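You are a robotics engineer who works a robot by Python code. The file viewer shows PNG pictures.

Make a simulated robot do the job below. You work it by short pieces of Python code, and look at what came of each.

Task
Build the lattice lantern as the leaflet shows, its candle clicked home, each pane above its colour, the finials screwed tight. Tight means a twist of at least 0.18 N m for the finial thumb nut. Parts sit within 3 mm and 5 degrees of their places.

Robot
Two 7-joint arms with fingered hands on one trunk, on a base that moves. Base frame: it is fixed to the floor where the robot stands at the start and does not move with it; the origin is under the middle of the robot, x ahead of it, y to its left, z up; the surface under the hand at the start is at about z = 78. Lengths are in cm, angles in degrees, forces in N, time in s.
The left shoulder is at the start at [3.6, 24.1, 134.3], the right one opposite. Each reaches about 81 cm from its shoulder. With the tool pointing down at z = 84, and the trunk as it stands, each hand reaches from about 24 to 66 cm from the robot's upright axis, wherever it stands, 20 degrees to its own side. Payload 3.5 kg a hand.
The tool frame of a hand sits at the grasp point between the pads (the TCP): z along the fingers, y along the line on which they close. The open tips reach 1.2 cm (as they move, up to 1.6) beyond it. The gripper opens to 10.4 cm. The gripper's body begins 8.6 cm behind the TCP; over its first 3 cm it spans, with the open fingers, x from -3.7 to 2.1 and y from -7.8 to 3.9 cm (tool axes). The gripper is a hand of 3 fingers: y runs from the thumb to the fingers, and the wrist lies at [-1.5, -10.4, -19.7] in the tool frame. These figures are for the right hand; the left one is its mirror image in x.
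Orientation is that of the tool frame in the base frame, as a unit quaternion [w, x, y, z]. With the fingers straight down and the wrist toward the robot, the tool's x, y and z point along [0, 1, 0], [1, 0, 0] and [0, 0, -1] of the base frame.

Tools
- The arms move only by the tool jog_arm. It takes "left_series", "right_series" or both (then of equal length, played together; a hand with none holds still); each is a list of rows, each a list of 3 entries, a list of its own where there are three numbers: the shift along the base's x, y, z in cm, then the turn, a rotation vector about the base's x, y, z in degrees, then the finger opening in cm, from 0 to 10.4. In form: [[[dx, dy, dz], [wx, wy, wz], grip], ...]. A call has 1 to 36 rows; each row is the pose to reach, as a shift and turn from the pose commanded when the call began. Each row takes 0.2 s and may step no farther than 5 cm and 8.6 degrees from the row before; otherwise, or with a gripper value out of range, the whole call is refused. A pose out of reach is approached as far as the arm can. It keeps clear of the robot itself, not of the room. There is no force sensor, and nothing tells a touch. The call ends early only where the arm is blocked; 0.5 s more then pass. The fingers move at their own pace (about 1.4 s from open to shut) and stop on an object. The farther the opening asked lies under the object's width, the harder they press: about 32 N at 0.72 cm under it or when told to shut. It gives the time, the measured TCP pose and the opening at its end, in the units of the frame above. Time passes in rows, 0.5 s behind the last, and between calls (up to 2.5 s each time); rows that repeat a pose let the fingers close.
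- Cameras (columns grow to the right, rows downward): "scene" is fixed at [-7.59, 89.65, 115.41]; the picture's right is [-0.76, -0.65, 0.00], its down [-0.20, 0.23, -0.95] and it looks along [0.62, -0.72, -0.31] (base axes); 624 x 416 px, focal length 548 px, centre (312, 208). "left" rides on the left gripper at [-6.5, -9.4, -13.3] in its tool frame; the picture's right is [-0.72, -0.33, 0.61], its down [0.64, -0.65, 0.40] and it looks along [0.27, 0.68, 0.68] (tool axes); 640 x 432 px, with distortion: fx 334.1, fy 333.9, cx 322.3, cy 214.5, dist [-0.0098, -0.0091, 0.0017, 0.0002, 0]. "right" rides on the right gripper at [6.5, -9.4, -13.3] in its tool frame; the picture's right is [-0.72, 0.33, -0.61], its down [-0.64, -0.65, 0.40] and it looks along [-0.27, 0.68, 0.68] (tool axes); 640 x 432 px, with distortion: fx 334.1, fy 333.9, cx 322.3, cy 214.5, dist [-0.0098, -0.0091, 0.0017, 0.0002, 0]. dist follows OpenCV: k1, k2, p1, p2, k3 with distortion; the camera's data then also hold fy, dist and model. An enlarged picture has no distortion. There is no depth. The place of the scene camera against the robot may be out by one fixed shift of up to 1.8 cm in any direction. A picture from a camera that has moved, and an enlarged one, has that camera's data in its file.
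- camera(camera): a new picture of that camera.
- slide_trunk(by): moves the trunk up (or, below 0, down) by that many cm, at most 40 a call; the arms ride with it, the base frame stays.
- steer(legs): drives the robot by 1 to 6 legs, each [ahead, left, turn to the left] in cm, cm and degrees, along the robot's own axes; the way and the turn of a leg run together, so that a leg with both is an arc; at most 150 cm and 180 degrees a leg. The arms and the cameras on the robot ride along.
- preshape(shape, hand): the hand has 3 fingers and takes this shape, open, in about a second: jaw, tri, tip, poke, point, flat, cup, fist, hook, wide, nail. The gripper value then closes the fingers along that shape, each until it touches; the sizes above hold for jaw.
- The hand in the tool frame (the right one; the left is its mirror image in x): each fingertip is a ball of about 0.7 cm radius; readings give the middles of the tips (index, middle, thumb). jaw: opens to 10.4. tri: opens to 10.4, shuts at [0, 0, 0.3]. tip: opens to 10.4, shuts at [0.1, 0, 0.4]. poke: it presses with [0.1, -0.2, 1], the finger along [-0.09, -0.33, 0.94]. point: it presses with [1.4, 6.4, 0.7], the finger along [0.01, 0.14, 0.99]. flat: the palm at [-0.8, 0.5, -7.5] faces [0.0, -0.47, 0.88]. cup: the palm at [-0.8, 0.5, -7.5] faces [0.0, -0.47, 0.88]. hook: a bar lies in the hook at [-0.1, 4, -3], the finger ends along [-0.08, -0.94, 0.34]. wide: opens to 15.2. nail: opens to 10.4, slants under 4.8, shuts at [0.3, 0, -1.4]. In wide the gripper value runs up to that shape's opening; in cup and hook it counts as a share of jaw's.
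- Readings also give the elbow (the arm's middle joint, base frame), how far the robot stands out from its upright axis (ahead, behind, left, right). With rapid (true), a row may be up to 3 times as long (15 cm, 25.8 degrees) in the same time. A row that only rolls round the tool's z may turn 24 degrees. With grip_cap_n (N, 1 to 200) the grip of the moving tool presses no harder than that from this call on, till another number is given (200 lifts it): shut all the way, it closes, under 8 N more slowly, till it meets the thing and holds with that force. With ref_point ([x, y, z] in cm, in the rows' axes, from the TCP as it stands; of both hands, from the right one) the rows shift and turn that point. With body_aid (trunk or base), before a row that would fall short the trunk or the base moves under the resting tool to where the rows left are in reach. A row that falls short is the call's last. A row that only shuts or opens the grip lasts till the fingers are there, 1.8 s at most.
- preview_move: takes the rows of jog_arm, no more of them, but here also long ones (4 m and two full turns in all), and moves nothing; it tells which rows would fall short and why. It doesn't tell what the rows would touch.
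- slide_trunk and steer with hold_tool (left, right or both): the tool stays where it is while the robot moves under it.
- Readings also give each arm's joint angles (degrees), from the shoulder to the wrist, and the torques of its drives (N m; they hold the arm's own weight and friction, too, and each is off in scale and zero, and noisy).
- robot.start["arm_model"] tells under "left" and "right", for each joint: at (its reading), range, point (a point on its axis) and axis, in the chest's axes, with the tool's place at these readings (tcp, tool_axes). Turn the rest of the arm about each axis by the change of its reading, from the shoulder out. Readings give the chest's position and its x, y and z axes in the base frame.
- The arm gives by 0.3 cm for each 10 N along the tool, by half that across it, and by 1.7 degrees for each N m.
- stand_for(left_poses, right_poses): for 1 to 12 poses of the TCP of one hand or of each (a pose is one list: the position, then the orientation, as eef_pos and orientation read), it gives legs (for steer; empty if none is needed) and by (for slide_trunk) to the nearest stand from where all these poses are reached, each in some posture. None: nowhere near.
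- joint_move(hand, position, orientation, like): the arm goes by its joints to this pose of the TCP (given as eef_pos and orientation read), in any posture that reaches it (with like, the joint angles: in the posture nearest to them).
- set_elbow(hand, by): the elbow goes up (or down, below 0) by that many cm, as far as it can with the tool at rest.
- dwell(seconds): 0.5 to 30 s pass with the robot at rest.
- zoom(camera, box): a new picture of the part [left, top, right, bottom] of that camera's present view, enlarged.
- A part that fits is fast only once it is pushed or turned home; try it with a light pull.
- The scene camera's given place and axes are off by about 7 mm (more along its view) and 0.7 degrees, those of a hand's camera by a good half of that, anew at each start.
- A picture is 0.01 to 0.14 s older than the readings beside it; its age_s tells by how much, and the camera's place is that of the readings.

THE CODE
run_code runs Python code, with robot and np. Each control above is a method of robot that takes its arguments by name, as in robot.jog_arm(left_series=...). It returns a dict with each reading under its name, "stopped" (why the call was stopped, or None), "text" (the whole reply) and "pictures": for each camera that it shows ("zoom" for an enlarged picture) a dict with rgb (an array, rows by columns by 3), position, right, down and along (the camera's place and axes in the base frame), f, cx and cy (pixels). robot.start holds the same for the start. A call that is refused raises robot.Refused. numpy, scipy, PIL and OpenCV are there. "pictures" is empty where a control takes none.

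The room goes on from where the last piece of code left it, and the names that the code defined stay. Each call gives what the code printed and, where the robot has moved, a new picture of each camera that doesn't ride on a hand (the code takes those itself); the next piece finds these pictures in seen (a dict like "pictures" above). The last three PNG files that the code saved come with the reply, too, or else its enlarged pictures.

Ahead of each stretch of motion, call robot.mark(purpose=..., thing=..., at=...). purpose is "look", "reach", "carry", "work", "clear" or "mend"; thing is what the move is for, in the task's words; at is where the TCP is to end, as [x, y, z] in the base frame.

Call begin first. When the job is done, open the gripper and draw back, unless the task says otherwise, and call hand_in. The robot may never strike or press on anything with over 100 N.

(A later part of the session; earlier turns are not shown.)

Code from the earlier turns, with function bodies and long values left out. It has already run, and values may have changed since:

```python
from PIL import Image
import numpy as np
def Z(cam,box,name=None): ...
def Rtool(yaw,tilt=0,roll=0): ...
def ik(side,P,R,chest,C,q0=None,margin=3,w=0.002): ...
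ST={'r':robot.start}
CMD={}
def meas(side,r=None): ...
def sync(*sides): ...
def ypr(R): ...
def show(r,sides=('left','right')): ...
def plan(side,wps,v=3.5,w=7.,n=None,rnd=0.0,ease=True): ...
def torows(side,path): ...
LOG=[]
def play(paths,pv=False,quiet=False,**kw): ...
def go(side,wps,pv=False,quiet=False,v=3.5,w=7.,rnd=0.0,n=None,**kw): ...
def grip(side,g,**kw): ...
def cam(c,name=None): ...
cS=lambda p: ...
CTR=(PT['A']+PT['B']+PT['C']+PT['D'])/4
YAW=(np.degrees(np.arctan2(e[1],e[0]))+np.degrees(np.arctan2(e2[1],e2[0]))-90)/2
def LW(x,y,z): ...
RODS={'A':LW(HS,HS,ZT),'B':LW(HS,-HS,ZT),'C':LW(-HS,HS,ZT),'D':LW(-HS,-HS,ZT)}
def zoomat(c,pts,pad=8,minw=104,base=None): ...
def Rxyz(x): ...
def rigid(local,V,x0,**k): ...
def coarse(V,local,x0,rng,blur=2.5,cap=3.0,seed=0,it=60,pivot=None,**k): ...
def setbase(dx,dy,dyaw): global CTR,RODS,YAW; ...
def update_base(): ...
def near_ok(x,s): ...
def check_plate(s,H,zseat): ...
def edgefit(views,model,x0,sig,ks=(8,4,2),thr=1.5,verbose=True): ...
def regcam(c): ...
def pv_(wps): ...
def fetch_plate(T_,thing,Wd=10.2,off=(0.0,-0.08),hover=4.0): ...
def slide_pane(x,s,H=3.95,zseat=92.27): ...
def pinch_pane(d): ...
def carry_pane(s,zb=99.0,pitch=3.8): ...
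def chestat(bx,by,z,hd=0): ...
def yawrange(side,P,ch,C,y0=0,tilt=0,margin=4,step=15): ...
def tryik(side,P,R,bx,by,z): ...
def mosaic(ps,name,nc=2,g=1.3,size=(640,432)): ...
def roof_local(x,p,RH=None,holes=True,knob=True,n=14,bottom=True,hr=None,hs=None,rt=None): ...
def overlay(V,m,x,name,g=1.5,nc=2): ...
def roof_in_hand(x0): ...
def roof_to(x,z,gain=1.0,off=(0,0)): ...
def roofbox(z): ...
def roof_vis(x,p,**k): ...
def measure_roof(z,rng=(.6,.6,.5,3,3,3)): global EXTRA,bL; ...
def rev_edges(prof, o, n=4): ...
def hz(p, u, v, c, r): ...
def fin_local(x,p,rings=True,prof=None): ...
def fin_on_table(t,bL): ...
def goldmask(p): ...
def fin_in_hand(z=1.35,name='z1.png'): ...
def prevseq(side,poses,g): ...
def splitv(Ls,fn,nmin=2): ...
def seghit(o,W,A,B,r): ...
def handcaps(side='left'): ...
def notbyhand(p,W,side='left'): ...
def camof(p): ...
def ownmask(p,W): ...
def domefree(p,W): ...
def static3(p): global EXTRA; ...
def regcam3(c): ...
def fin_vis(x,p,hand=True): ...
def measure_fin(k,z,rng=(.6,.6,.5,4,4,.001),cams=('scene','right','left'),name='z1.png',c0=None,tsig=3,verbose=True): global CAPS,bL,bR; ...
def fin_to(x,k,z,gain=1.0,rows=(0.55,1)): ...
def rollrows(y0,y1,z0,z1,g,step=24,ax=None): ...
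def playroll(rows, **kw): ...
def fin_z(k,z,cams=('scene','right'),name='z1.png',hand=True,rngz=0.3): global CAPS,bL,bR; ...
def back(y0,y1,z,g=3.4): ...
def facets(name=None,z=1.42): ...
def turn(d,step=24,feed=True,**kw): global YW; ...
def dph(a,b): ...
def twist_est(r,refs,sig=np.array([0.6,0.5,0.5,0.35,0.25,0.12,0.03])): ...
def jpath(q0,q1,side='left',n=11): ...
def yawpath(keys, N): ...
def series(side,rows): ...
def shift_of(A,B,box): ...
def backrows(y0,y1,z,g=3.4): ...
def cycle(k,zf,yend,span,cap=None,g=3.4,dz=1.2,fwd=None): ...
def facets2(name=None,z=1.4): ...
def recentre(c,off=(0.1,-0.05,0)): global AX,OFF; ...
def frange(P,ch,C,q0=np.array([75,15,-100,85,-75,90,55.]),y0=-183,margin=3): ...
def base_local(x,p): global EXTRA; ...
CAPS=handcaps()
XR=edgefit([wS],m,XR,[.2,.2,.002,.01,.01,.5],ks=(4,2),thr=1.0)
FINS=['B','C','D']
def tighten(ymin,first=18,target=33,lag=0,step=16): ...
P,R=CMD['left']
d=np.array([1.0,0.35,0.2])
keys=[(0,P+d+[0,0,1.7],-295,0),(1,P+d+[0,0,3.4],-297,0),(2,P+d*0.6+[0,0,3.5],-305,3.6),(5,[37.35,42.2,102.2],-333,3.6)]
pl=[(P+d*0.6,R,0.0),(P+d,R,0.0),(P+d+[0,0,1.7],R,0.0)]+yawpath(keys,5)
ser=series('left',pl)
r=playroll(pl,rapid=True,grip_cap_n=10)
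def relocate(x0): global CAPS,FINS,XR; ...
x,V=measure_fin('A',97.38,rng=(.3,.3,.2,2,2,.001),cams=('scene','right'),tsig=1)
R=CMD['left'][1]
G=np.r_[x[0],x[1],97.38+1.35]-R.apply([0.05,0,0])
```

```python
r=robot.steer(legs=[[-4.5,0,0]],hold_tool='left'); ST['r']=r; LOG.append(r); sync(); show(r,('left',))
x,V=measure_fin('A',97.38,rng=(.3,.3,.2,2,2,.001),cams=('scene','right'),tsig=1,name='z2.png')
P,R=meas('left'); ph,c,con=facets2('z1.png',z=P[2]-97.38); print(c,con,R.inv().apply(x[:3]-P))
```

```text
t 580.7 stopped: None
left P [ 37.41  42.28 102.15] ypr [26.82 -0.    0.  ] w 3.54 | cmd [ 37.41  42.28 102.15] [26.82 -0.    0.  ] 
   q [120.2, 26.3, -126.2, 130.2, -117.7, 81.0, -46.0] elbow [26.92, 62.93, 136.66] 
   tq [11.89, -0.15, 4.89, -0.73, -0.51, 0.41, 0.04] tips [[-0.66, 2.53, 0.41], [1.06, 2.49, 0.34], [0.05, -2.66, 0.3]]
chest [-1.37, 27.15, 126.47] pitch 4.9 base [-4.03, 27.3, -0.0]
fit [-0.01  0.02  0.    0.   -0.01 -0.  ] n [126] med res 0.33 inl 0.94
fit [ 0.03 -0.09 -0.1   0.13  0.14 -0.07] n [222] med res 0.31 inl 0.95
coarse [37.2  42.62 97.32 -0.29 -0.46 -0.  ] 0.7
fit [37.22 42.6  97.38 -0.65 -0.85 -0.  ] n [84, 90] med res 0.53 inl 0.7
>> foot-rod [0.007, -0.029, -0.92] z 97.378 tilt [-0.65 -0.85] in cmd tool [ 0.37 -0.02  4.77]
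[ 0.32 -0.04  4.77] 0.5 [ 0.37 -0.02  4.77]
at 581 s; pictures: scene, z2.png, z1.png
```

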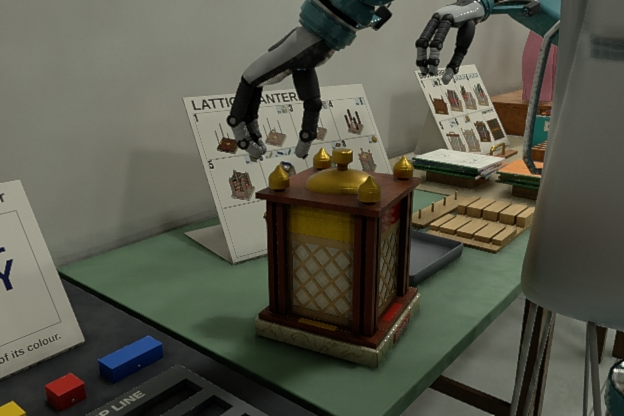

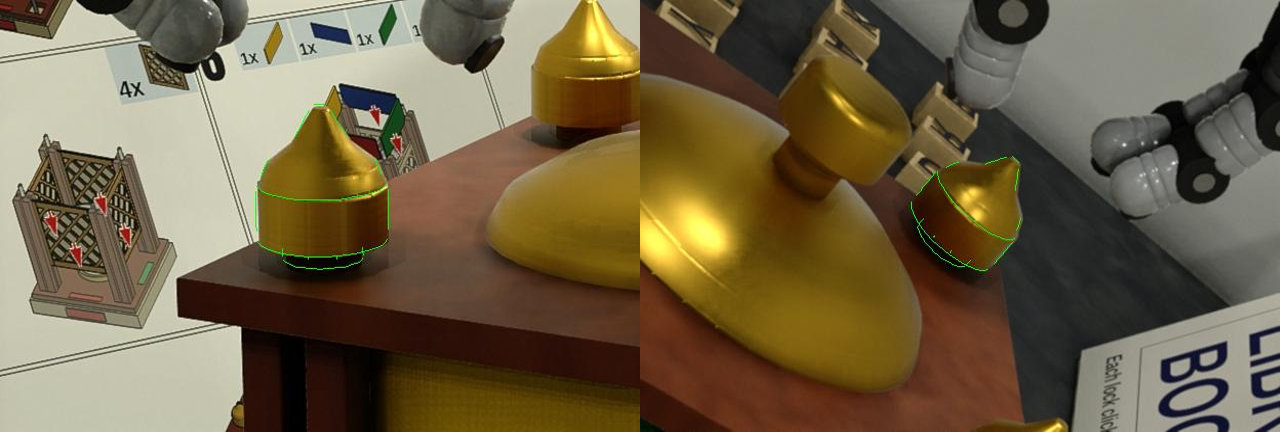

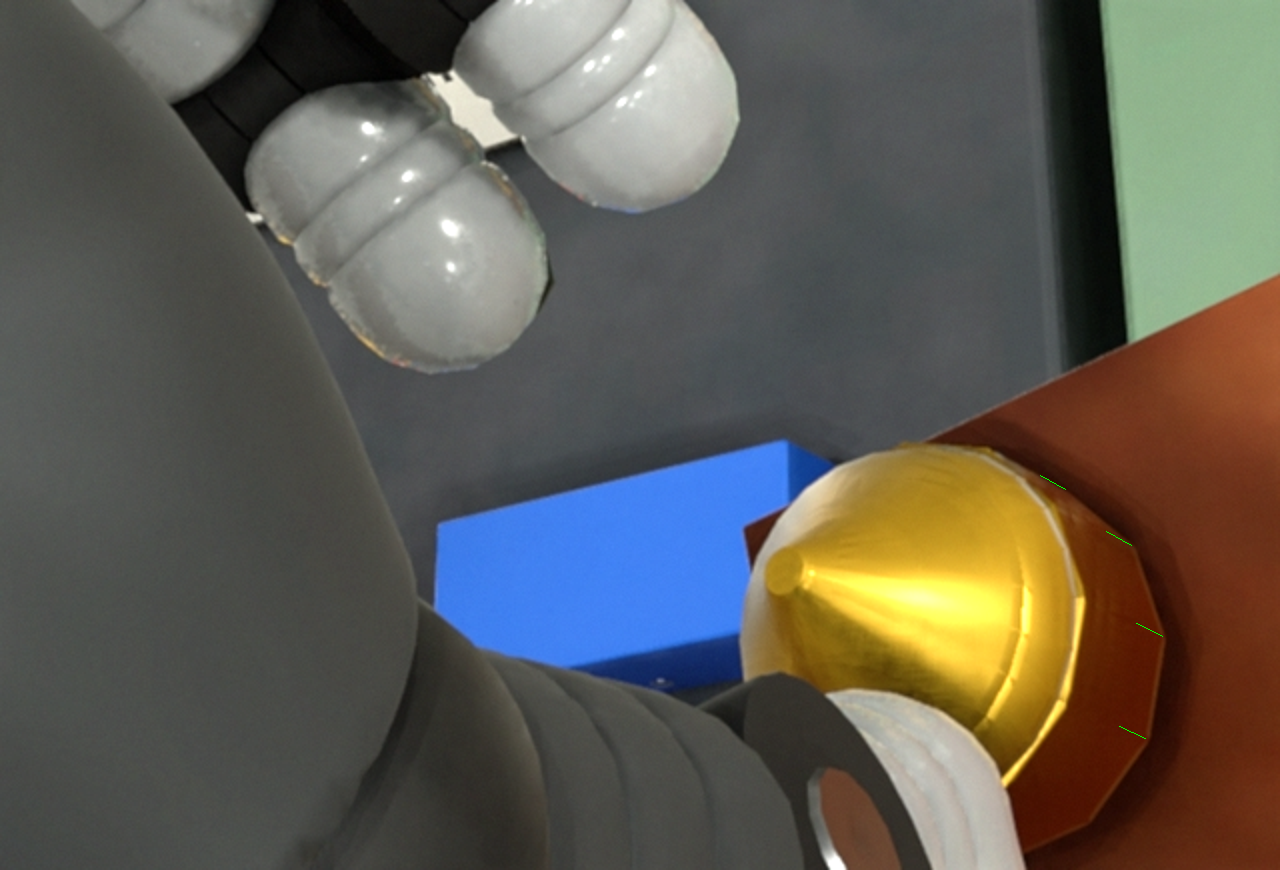

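```python
YW=ypr(CMD['left'][1])[0]-360; P,R=CMD['left']; G=P+R.apply([0.35-0.05,-0.03,0]); G[2]=97.38+1.37
robot.mark(purpose='work',thing='finial',at=G.tolist())
r=go('left',[(G,R,3.2,1.4)]); ph,c,con=facets2('z2.png',z=1.38); W0=(ph+YW)%30; print('world phase',W0,c,con)
```

```text
t 581.9 stopped: None
left P [37.27 42.41 98.68] ypr [26.82 -0.    0.  ] w 3.31 | cmd [37.25 42.53 98.75] [26.82 -0.    0.  ] 
   q [115.1, 25.1, -129.0, 129.1, -123.6, 80.6, -42.6] elbow [27.75, 62.08, 134.44] 
   tq [12.11, 0.49, 4.55, -0.23, -0.49, 0.35, 0.04] tips [[-0.54, 2.32, 0.39], [1.12, 2.4, 0.36], [0.07, -2.46, 0.29]]
chest [-1.34, 27.14, 126.46] pitch 4.9 base [-4.04, 27.3, -0.0]
world phase 29.815016874126343 [0.21 0.08 1.38] 0.5
at 582 s; pictures: scene, z2.png
```

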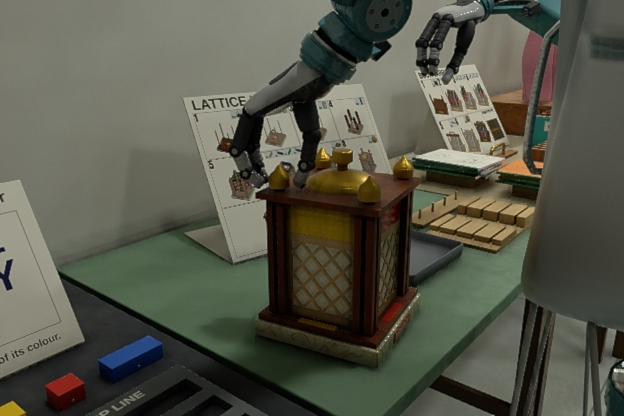

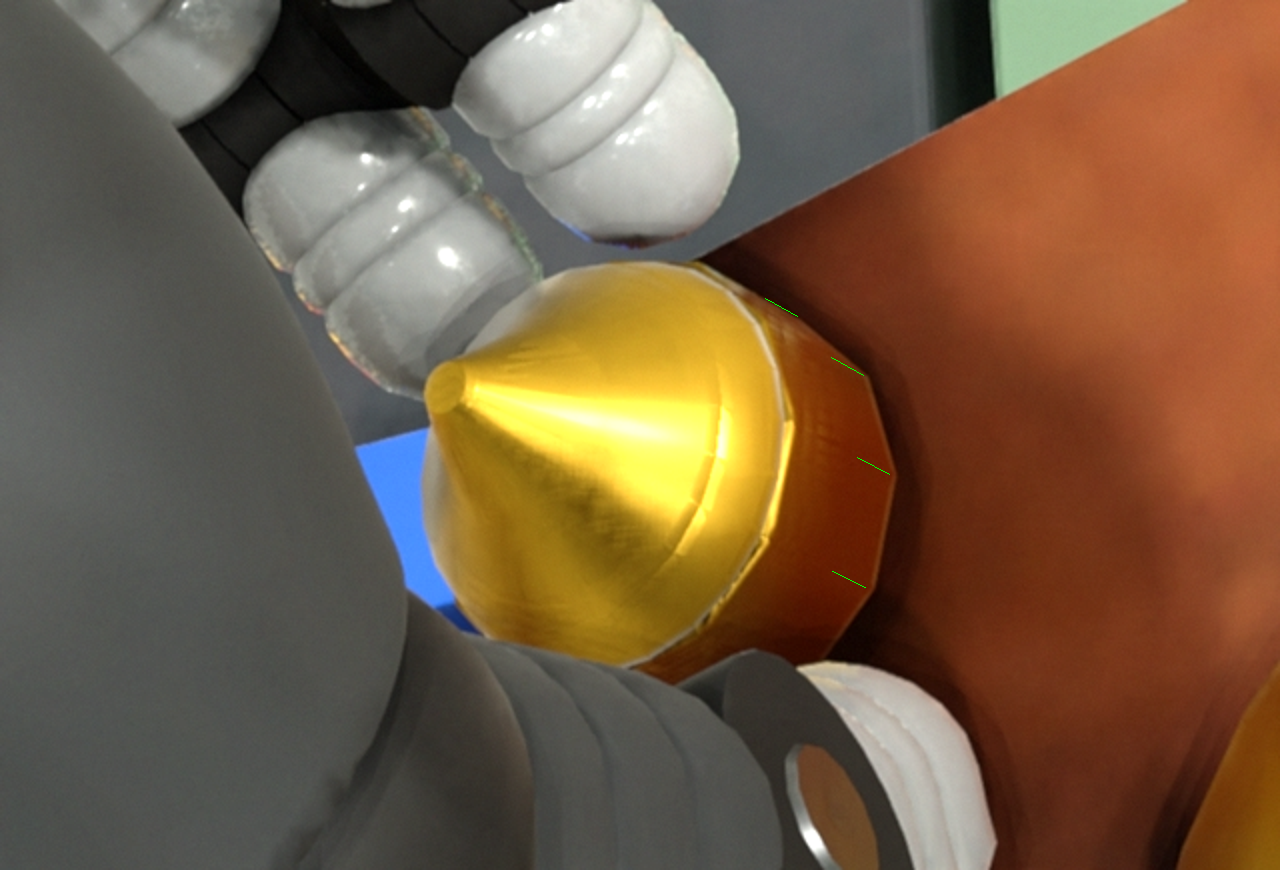

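```python
def twist_once(c,d,cap,off=(-0.02,0.03,0)):
    global YW
    Pn,Rn=recentre(c,off=off); z=Pn[2]
    rl=playroll([(Pn,Rn,2.5),(Pn,Rn,0.0),(Pn,Rn,0.0)]+rollrows(YW,YW-d,z,z,0.0,step=10),grip_cap_n=cap); YW-=d
    r=grip('left',3.3,quiet=True,grip_cap_n=10)
    print('loaded tips',rl['left_fingertips'],'w',rl['left_width'],'q',rl['left_joint angles']); tw=twist_est(rl,[r]); print('yaw loaded/free',ypr(meas('left',rl)[1]),ypr(meas('left')[1]),meas('left',rl)[0],meas('left')[0])
    update_base(); ph,c,con=facets2('z1.png',z=1.38); print('world phase',round((ph+YW)%30,1),c,con,'lantern',round(YAW,2)); return tw,c
tw,c=twist_once(c,60,24)
```

```text
loaded tips [[-0.42, 1.57, 0.37], [1.12, 1.2, 0.26], [-0.82, -1.47, 0.2]] w 1.63 q [110.0, 52.7, -124.9, 131.1, -135.5, 44.9, -113.8]
dt [ 1.57 -0.57  1.12 -0.03 -0.37  0.03 -0.21] F [0.4 1.  3.3] twist (cw) 0.23 +- 0.06
yaw loaded/free [-32.87   0.41   0.04] [-33.18   0.36   0.19] [37.19 42.63 98.79] [37.1  42.74 98.93]
fit [ 0.02 -0.01  0.02] n [108, 89] med res 0.51 inl 0.86
world phase 15.8 [-0.14  0.16  1.38] 0.48 lantern 13.08
at 586 s; pictures: scene, z1.png
```

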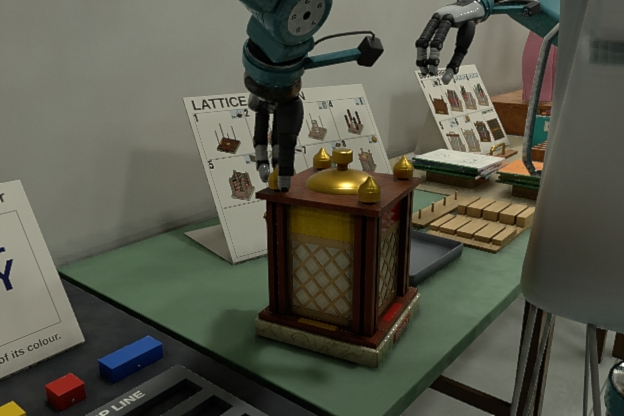

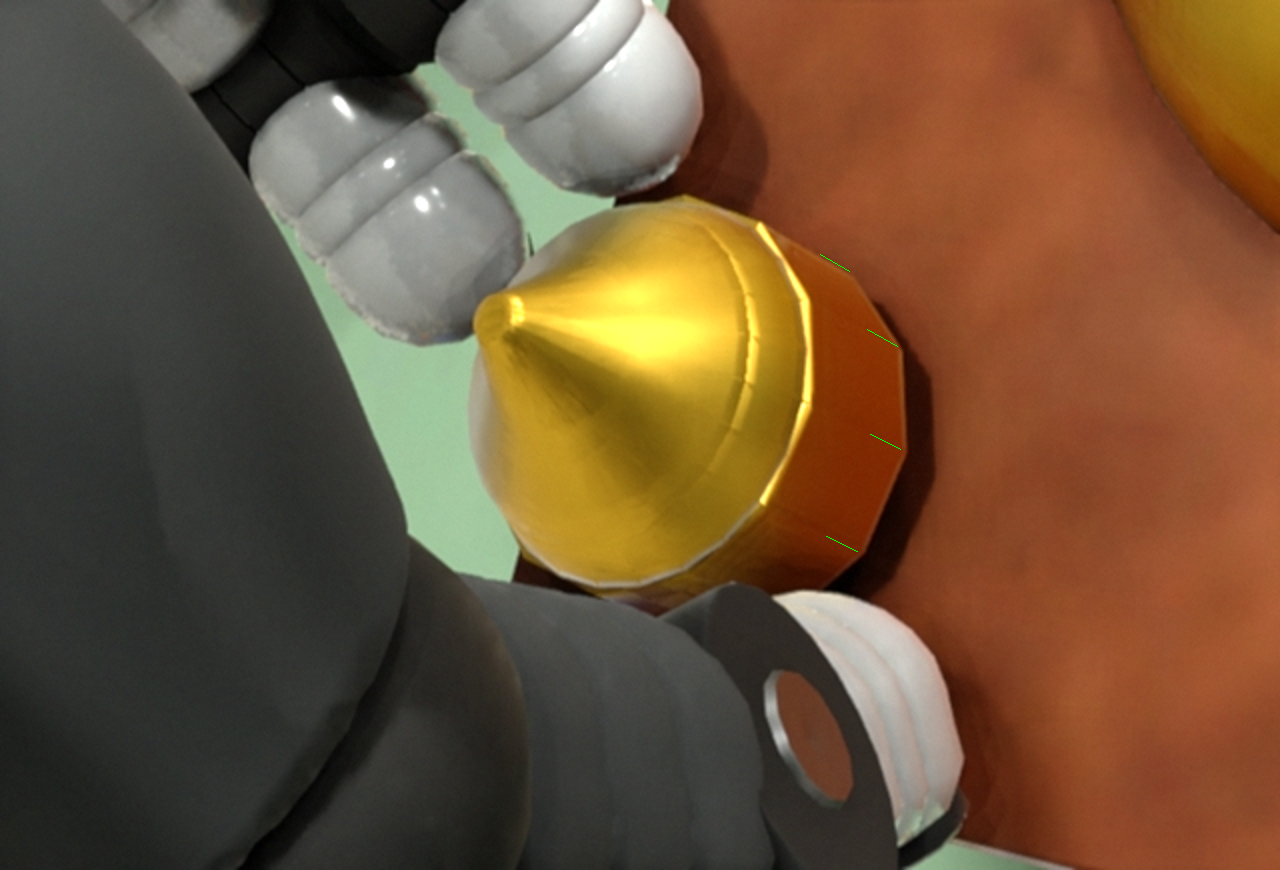

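```python
y1=-343; r=playroll(backrows(YW,y1,CMD['left'][0][2],3.3)[1:]); YW=y1; ph,c,con=facets2(z=1.38); print('world phase',(ph+YW)%30,c,con)
tw,c=twist_once(c,58,30,off=(-0.17,0.03,0))
```

```text
world phase 16.0 [-0.3  -0.24  1.38] 0.52
loaded tips [[-0.74, 1.77, 0.34], [1.2, 0.94, 0.33], [-0.97, -1.1, 0.08]] w 1.48 q [110.0, 53.6, -125.0, 128.6, -130.4, 39.4, -125.8]
dt [-1.82 -2.49  1.62  4.43  0.98 -2.38  0.17] F [-5.5 -8.8  1.2] twist (cw) 0.33 +- 0.06
yaw loaded/free [-40.1    0.34   0.73] [-40.97   0.1   -0.05] [37.6  42.76 98.65] [37.11 42.25 98.94]
fit [ 0.13 -0.19 -0.07] n [75, 69] med res 0.8 inl 0.69
base moved [ 0.11 -0.17 -0.04] now [32.99 35.52 98.3 ] 13.03
world phase 2.0 [0.3  0.15 1.38] 0.43 lantern 13.03
at 592 s; pictures: scene, z1.png
```

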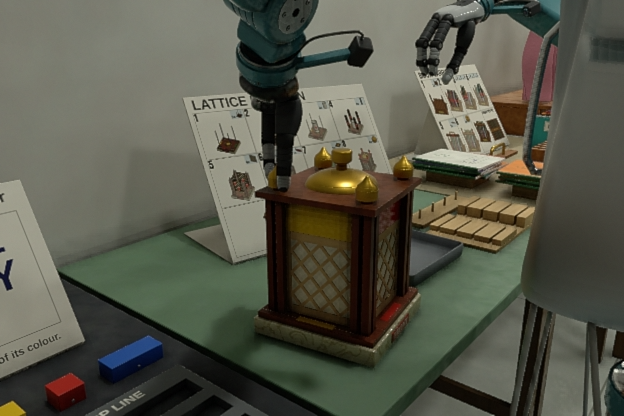

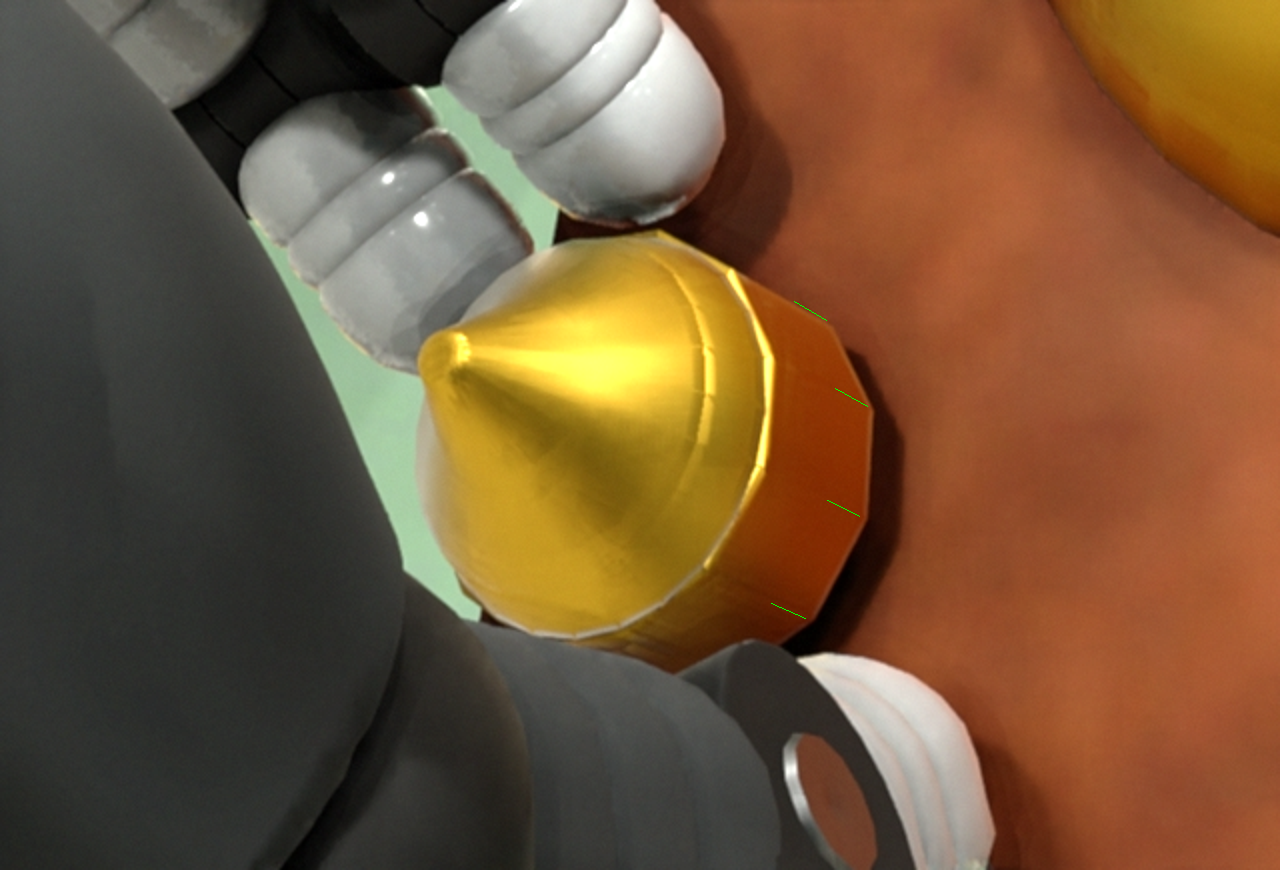

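```python
P,R=CMD['left']; E=np.array([37,57,111.0]); Re=Rtool(-55,5)
lw=[(P+[0.2,0.2,4.2],R,4.0,2.0),(P+[0.2,3,8.5],R,6.0,3.0),(E,Re,8.0,3.5)]
pl=plan('left',lw,rnd=0.8); pl=[(P+[0.2,0.2,0.1],R,3.9)]+[(p,r_,max(g,3.9)) for p,r_,g in pl]
txt=robot.preview_move(left_series=torows('left',pl))['text']; print(txt)
if 'every row is in reach' in txt:
    robot.mark(purpose='clear',thing='finial',at=E.tolist())
    r=play({'left':pl})
    relocate([33.0,35.4,12.0])
    FINS=list('ABCD')
    for k in 'ABCD':
        FINS=[j for j in 'ABCD' if j!=k]; print(k,end=' '); xk=fin_z(k,97.37,hand=False,rngz=0.2,name='t_%s.png'%k)
    FINS=list('ABCD')
    pts=[LW(a,b,z) for a in (-9,9) for b in (-9,9) for z in (78,102)]
    bL=cam('left'); bR=cam('right')
    mosaic([zoomat('scene',pts),zoomat('right',pts,base=bR),bL,bR],'z1.png',g=1.4,size=(800,540))
    Image.fromarray(np.vstack([np.array(Image.open('t_%s.png'%k))[:432] for k in 'ABCD'])).save('z2.png')
```

```text
left hand would fall short: row 8, 9, 10 (row 8: joint 7 at its end (1 is at the shoulder); short by 2.3 cm and 3.0 degrees; another posture of the arm reaches the last pose; with body_aid the robot looks for a place from which the rows are in reach)
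left fingertips at the last pose, as now bent (base frame): [[37.9, 54.6, 110.9], [39.3, 55.6, 110.9], [35.6, 58.9, 110.6]]
at 592 s; pictures: scene
```

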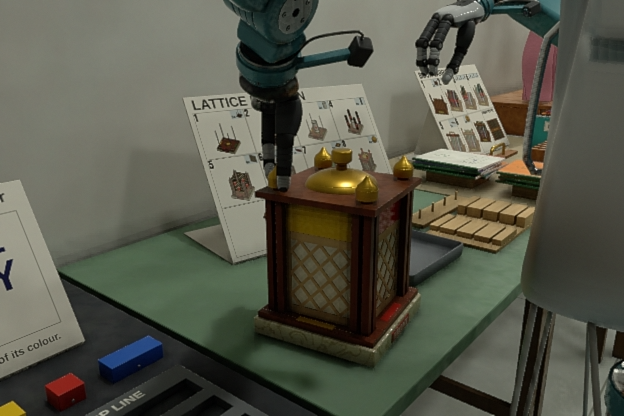

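```python
E=np.array([38,54,112.0]); Re=Rtool(-25,0)
lw=[(P+[0.2,0.2,4.2],R,4.0,2.0),(P+[0.4,2.5,8.5],Rtool(-35),6.0,3.0),(E,Re,8.0,3.5)]
pl=plan('left',lw,rnd=0.8); pl=[(P+[0.2,0.2,0.1],R,3.9)]+[(p,r_,max(g,3.9)) for p,r_,g in pl]
txt=robot.preview_move(left_series=torows('left',pl))['text']; print(txt)
if 'every row is in reach' in txt:
    robot.mark(purpose='clear',thing='finial',at=E.tolist())
    r=play({'left':pl})
    relocate([33.0,35.4,12.0])
    for k in 'ABCD':
        FINS=[j for j in 'ABCD' if j!=k]; print(k,end=' '); xk=fin_z(k,97.37,hand=False,rngz=0.2,name='t.jpg'); globals()['im_'+k]=np.array(Image.open('t.jpg'))[:432]
    FINS=list('ABCD')
    pts=[LW(a,b,z) for a in (-9,9) for b in (-9,9) for z in (78,102)]
    bL=cam('left'); bR=cam('right')
    mosaic([zoomat('scene',pts),zoomat('right',pts,base=bR),bL,bR],'z1.png',g=1.4,size=(800,540))
    Image.fromarray(np.vstack([im_A,im_B,im_C,im_D])).save('z2.png')
```

```text
every row is in reach
left fingertips at the last pose, as now bent (base frame): [[39.9, 52.4, 111.7], [40.6, 53.9, 111.7], [35.7, 55.0, 111.8]]
t 594.2 stopped: None
left P [ 38.01  54.2  112.02] ypr [-25.32   0.1   -0.06] w 8.01 | cmd [ 38.  54. 112.] [-25.  -0.   0.] 
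   q [136.1, 75.4, -123.3, 129.0, -96.3, 56.2, -149.0] elbow [8.93, 80.07, 131.7] 
   tq [7.42, -5.24, 6.19, -1.25, -0.28, -0.48, 0.09] tips [[-0.59, 4.7, 0.38], [1.08, 4.69, 0.4], [0.01, -4.69, 0.31]]
chest [-1.19, 27.26, 126.29] pitch 4.9 base [-4.04, 27.3, -0.1]
coarse [33.14 35.55 97.25 -0.01  0.   11.31] 0.85
fit [33.18 35.49 97.23 -0.01 -0.   11.67] n [115, 64] med res 0.54 inl 0.87
fit [-0.03  0.05 -0.16] n [107, 79] med res 0.51 inl 0.91
base moved [-0.05  0.07 -0.13] now [33.08 35.55 98.3 ] 11.54
fit [ 0.02 -0.02 -0.02] n [107, 81] med res 0.52 inl 0.91
[33.08 35.55 98.3 ] 11.540316651022836 {'A': array([37.59, 42.38, 98.3 ]), 'B': array([39.91, 31.04, 98.3 ]), 'C': array([26.26, 40.06, 98.3 ]), 'D': array([28.57, 28.73, 98.3 ])}
fit [33.07 35.71 97.28  0.   -0.   11.54] n [116] med res 0.45 inl 0.9
A >> z 97.365 xy [-0.01 -0.01] tilt [ 0.01 -0.14] cmd z - foot 14.635
B >> z 97.412 xy [-0.  0.] tilt [-0.18 -0.22] cmd z - foot 14.588
C >> z 97.368 xy [-0.03 -0.  ] tilt [-0.05 -0.31] cmd z - foot 14.632
D >> z 97.379 xy [-0.03  0.01] tilt [-0.35 -0.37] cmd z - foot 14.621
at 594 s; pictures: scene, z1.png, z2.png
```

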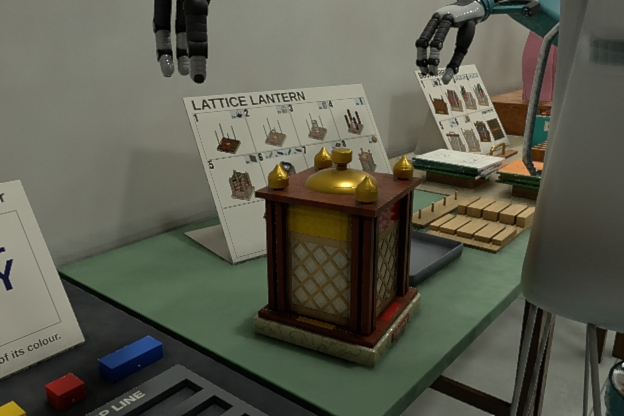

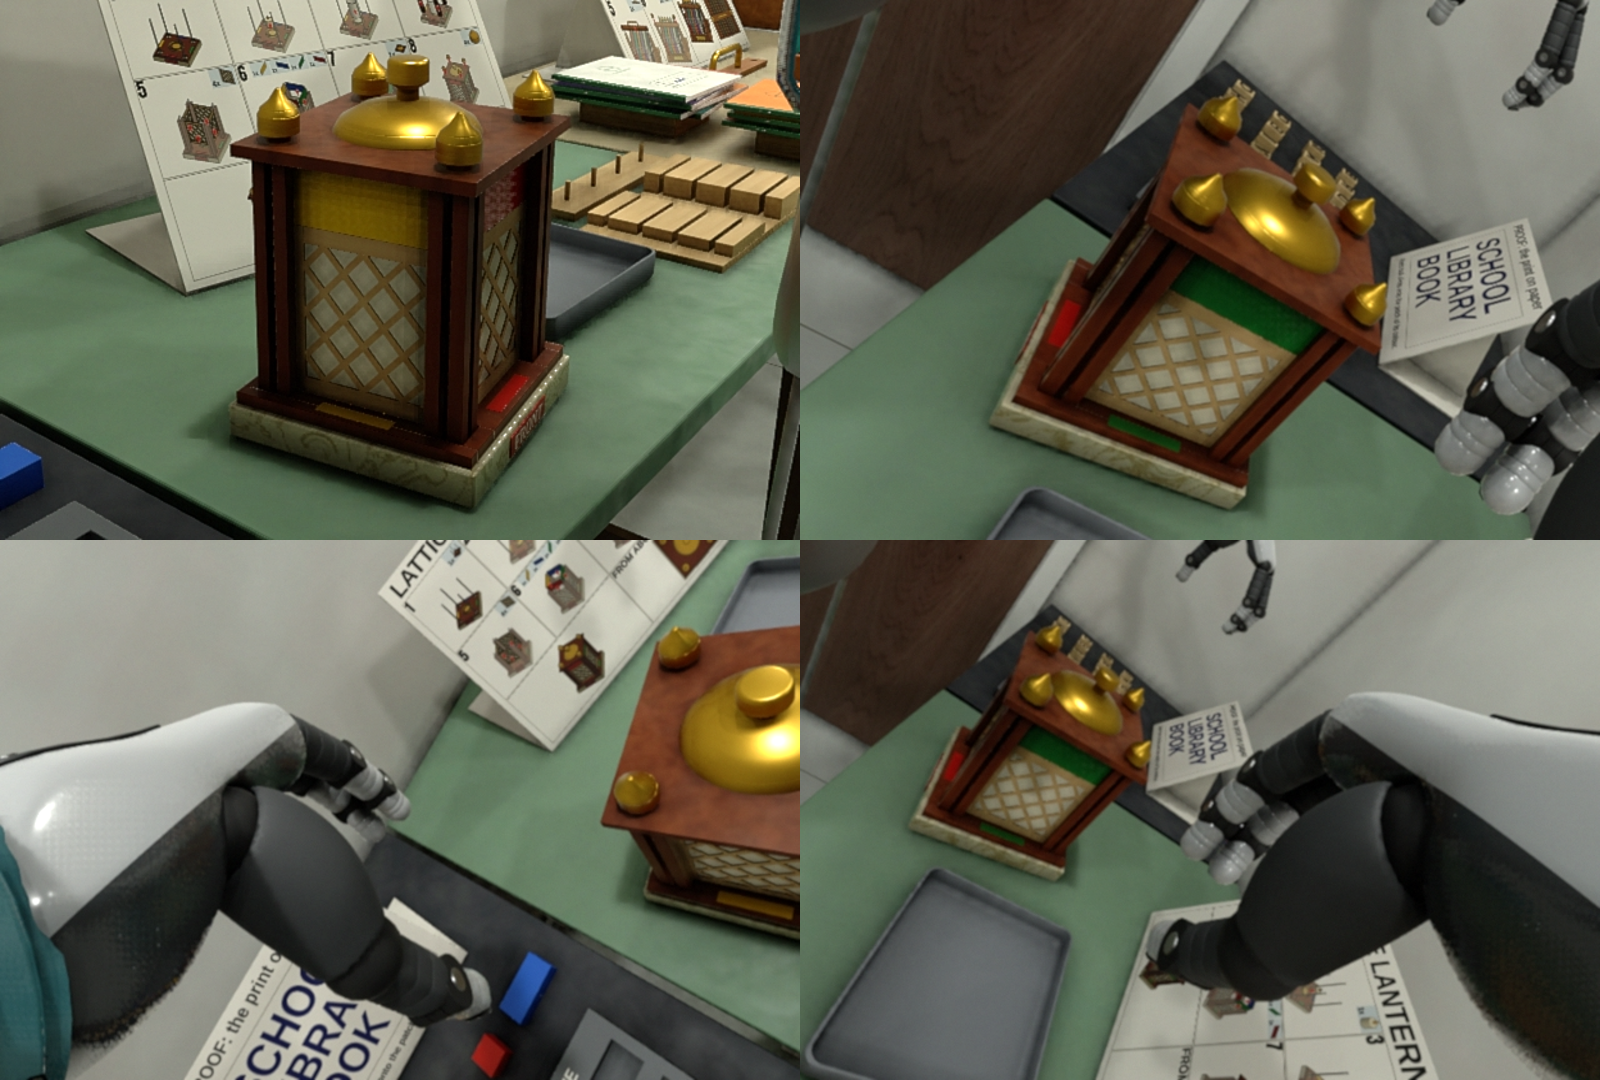

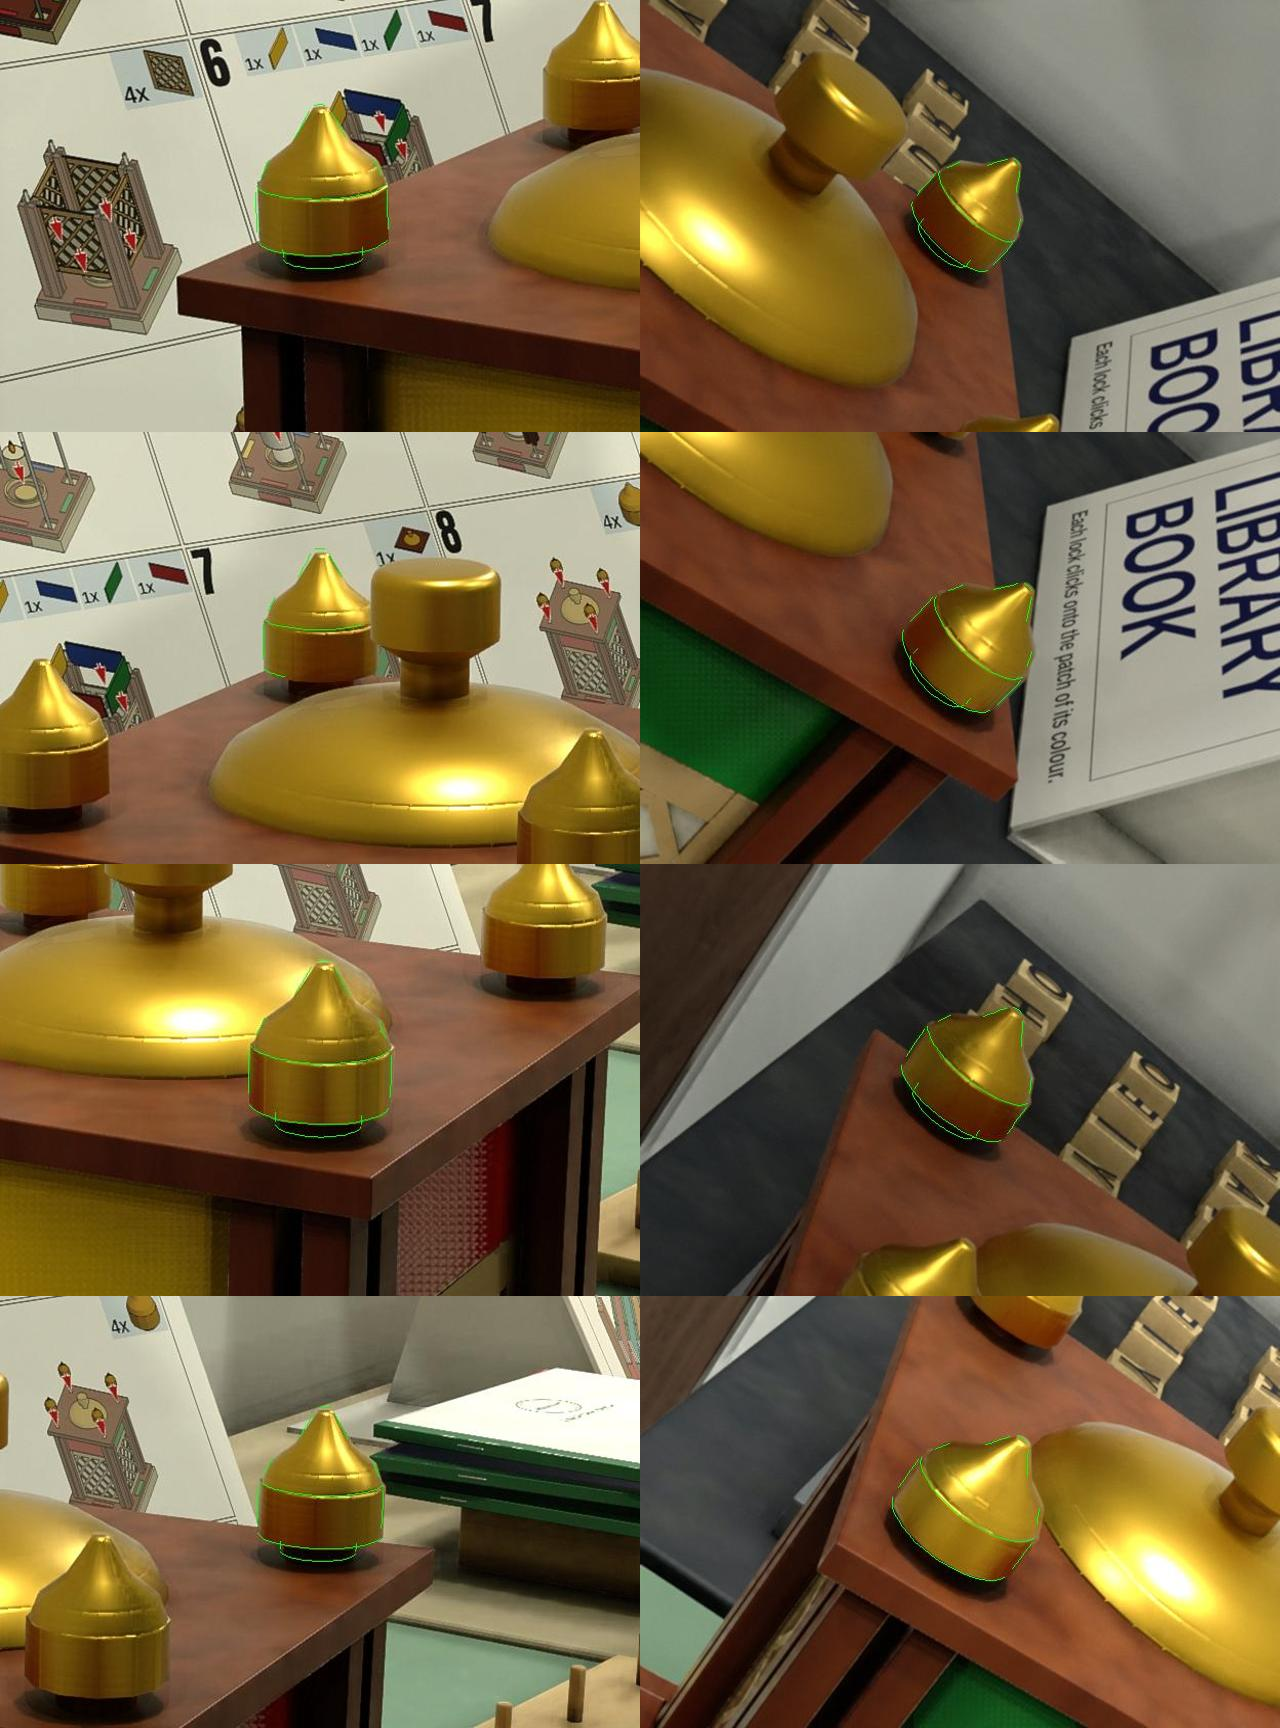

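Request:
hand_in()

```text
Handed in.
```

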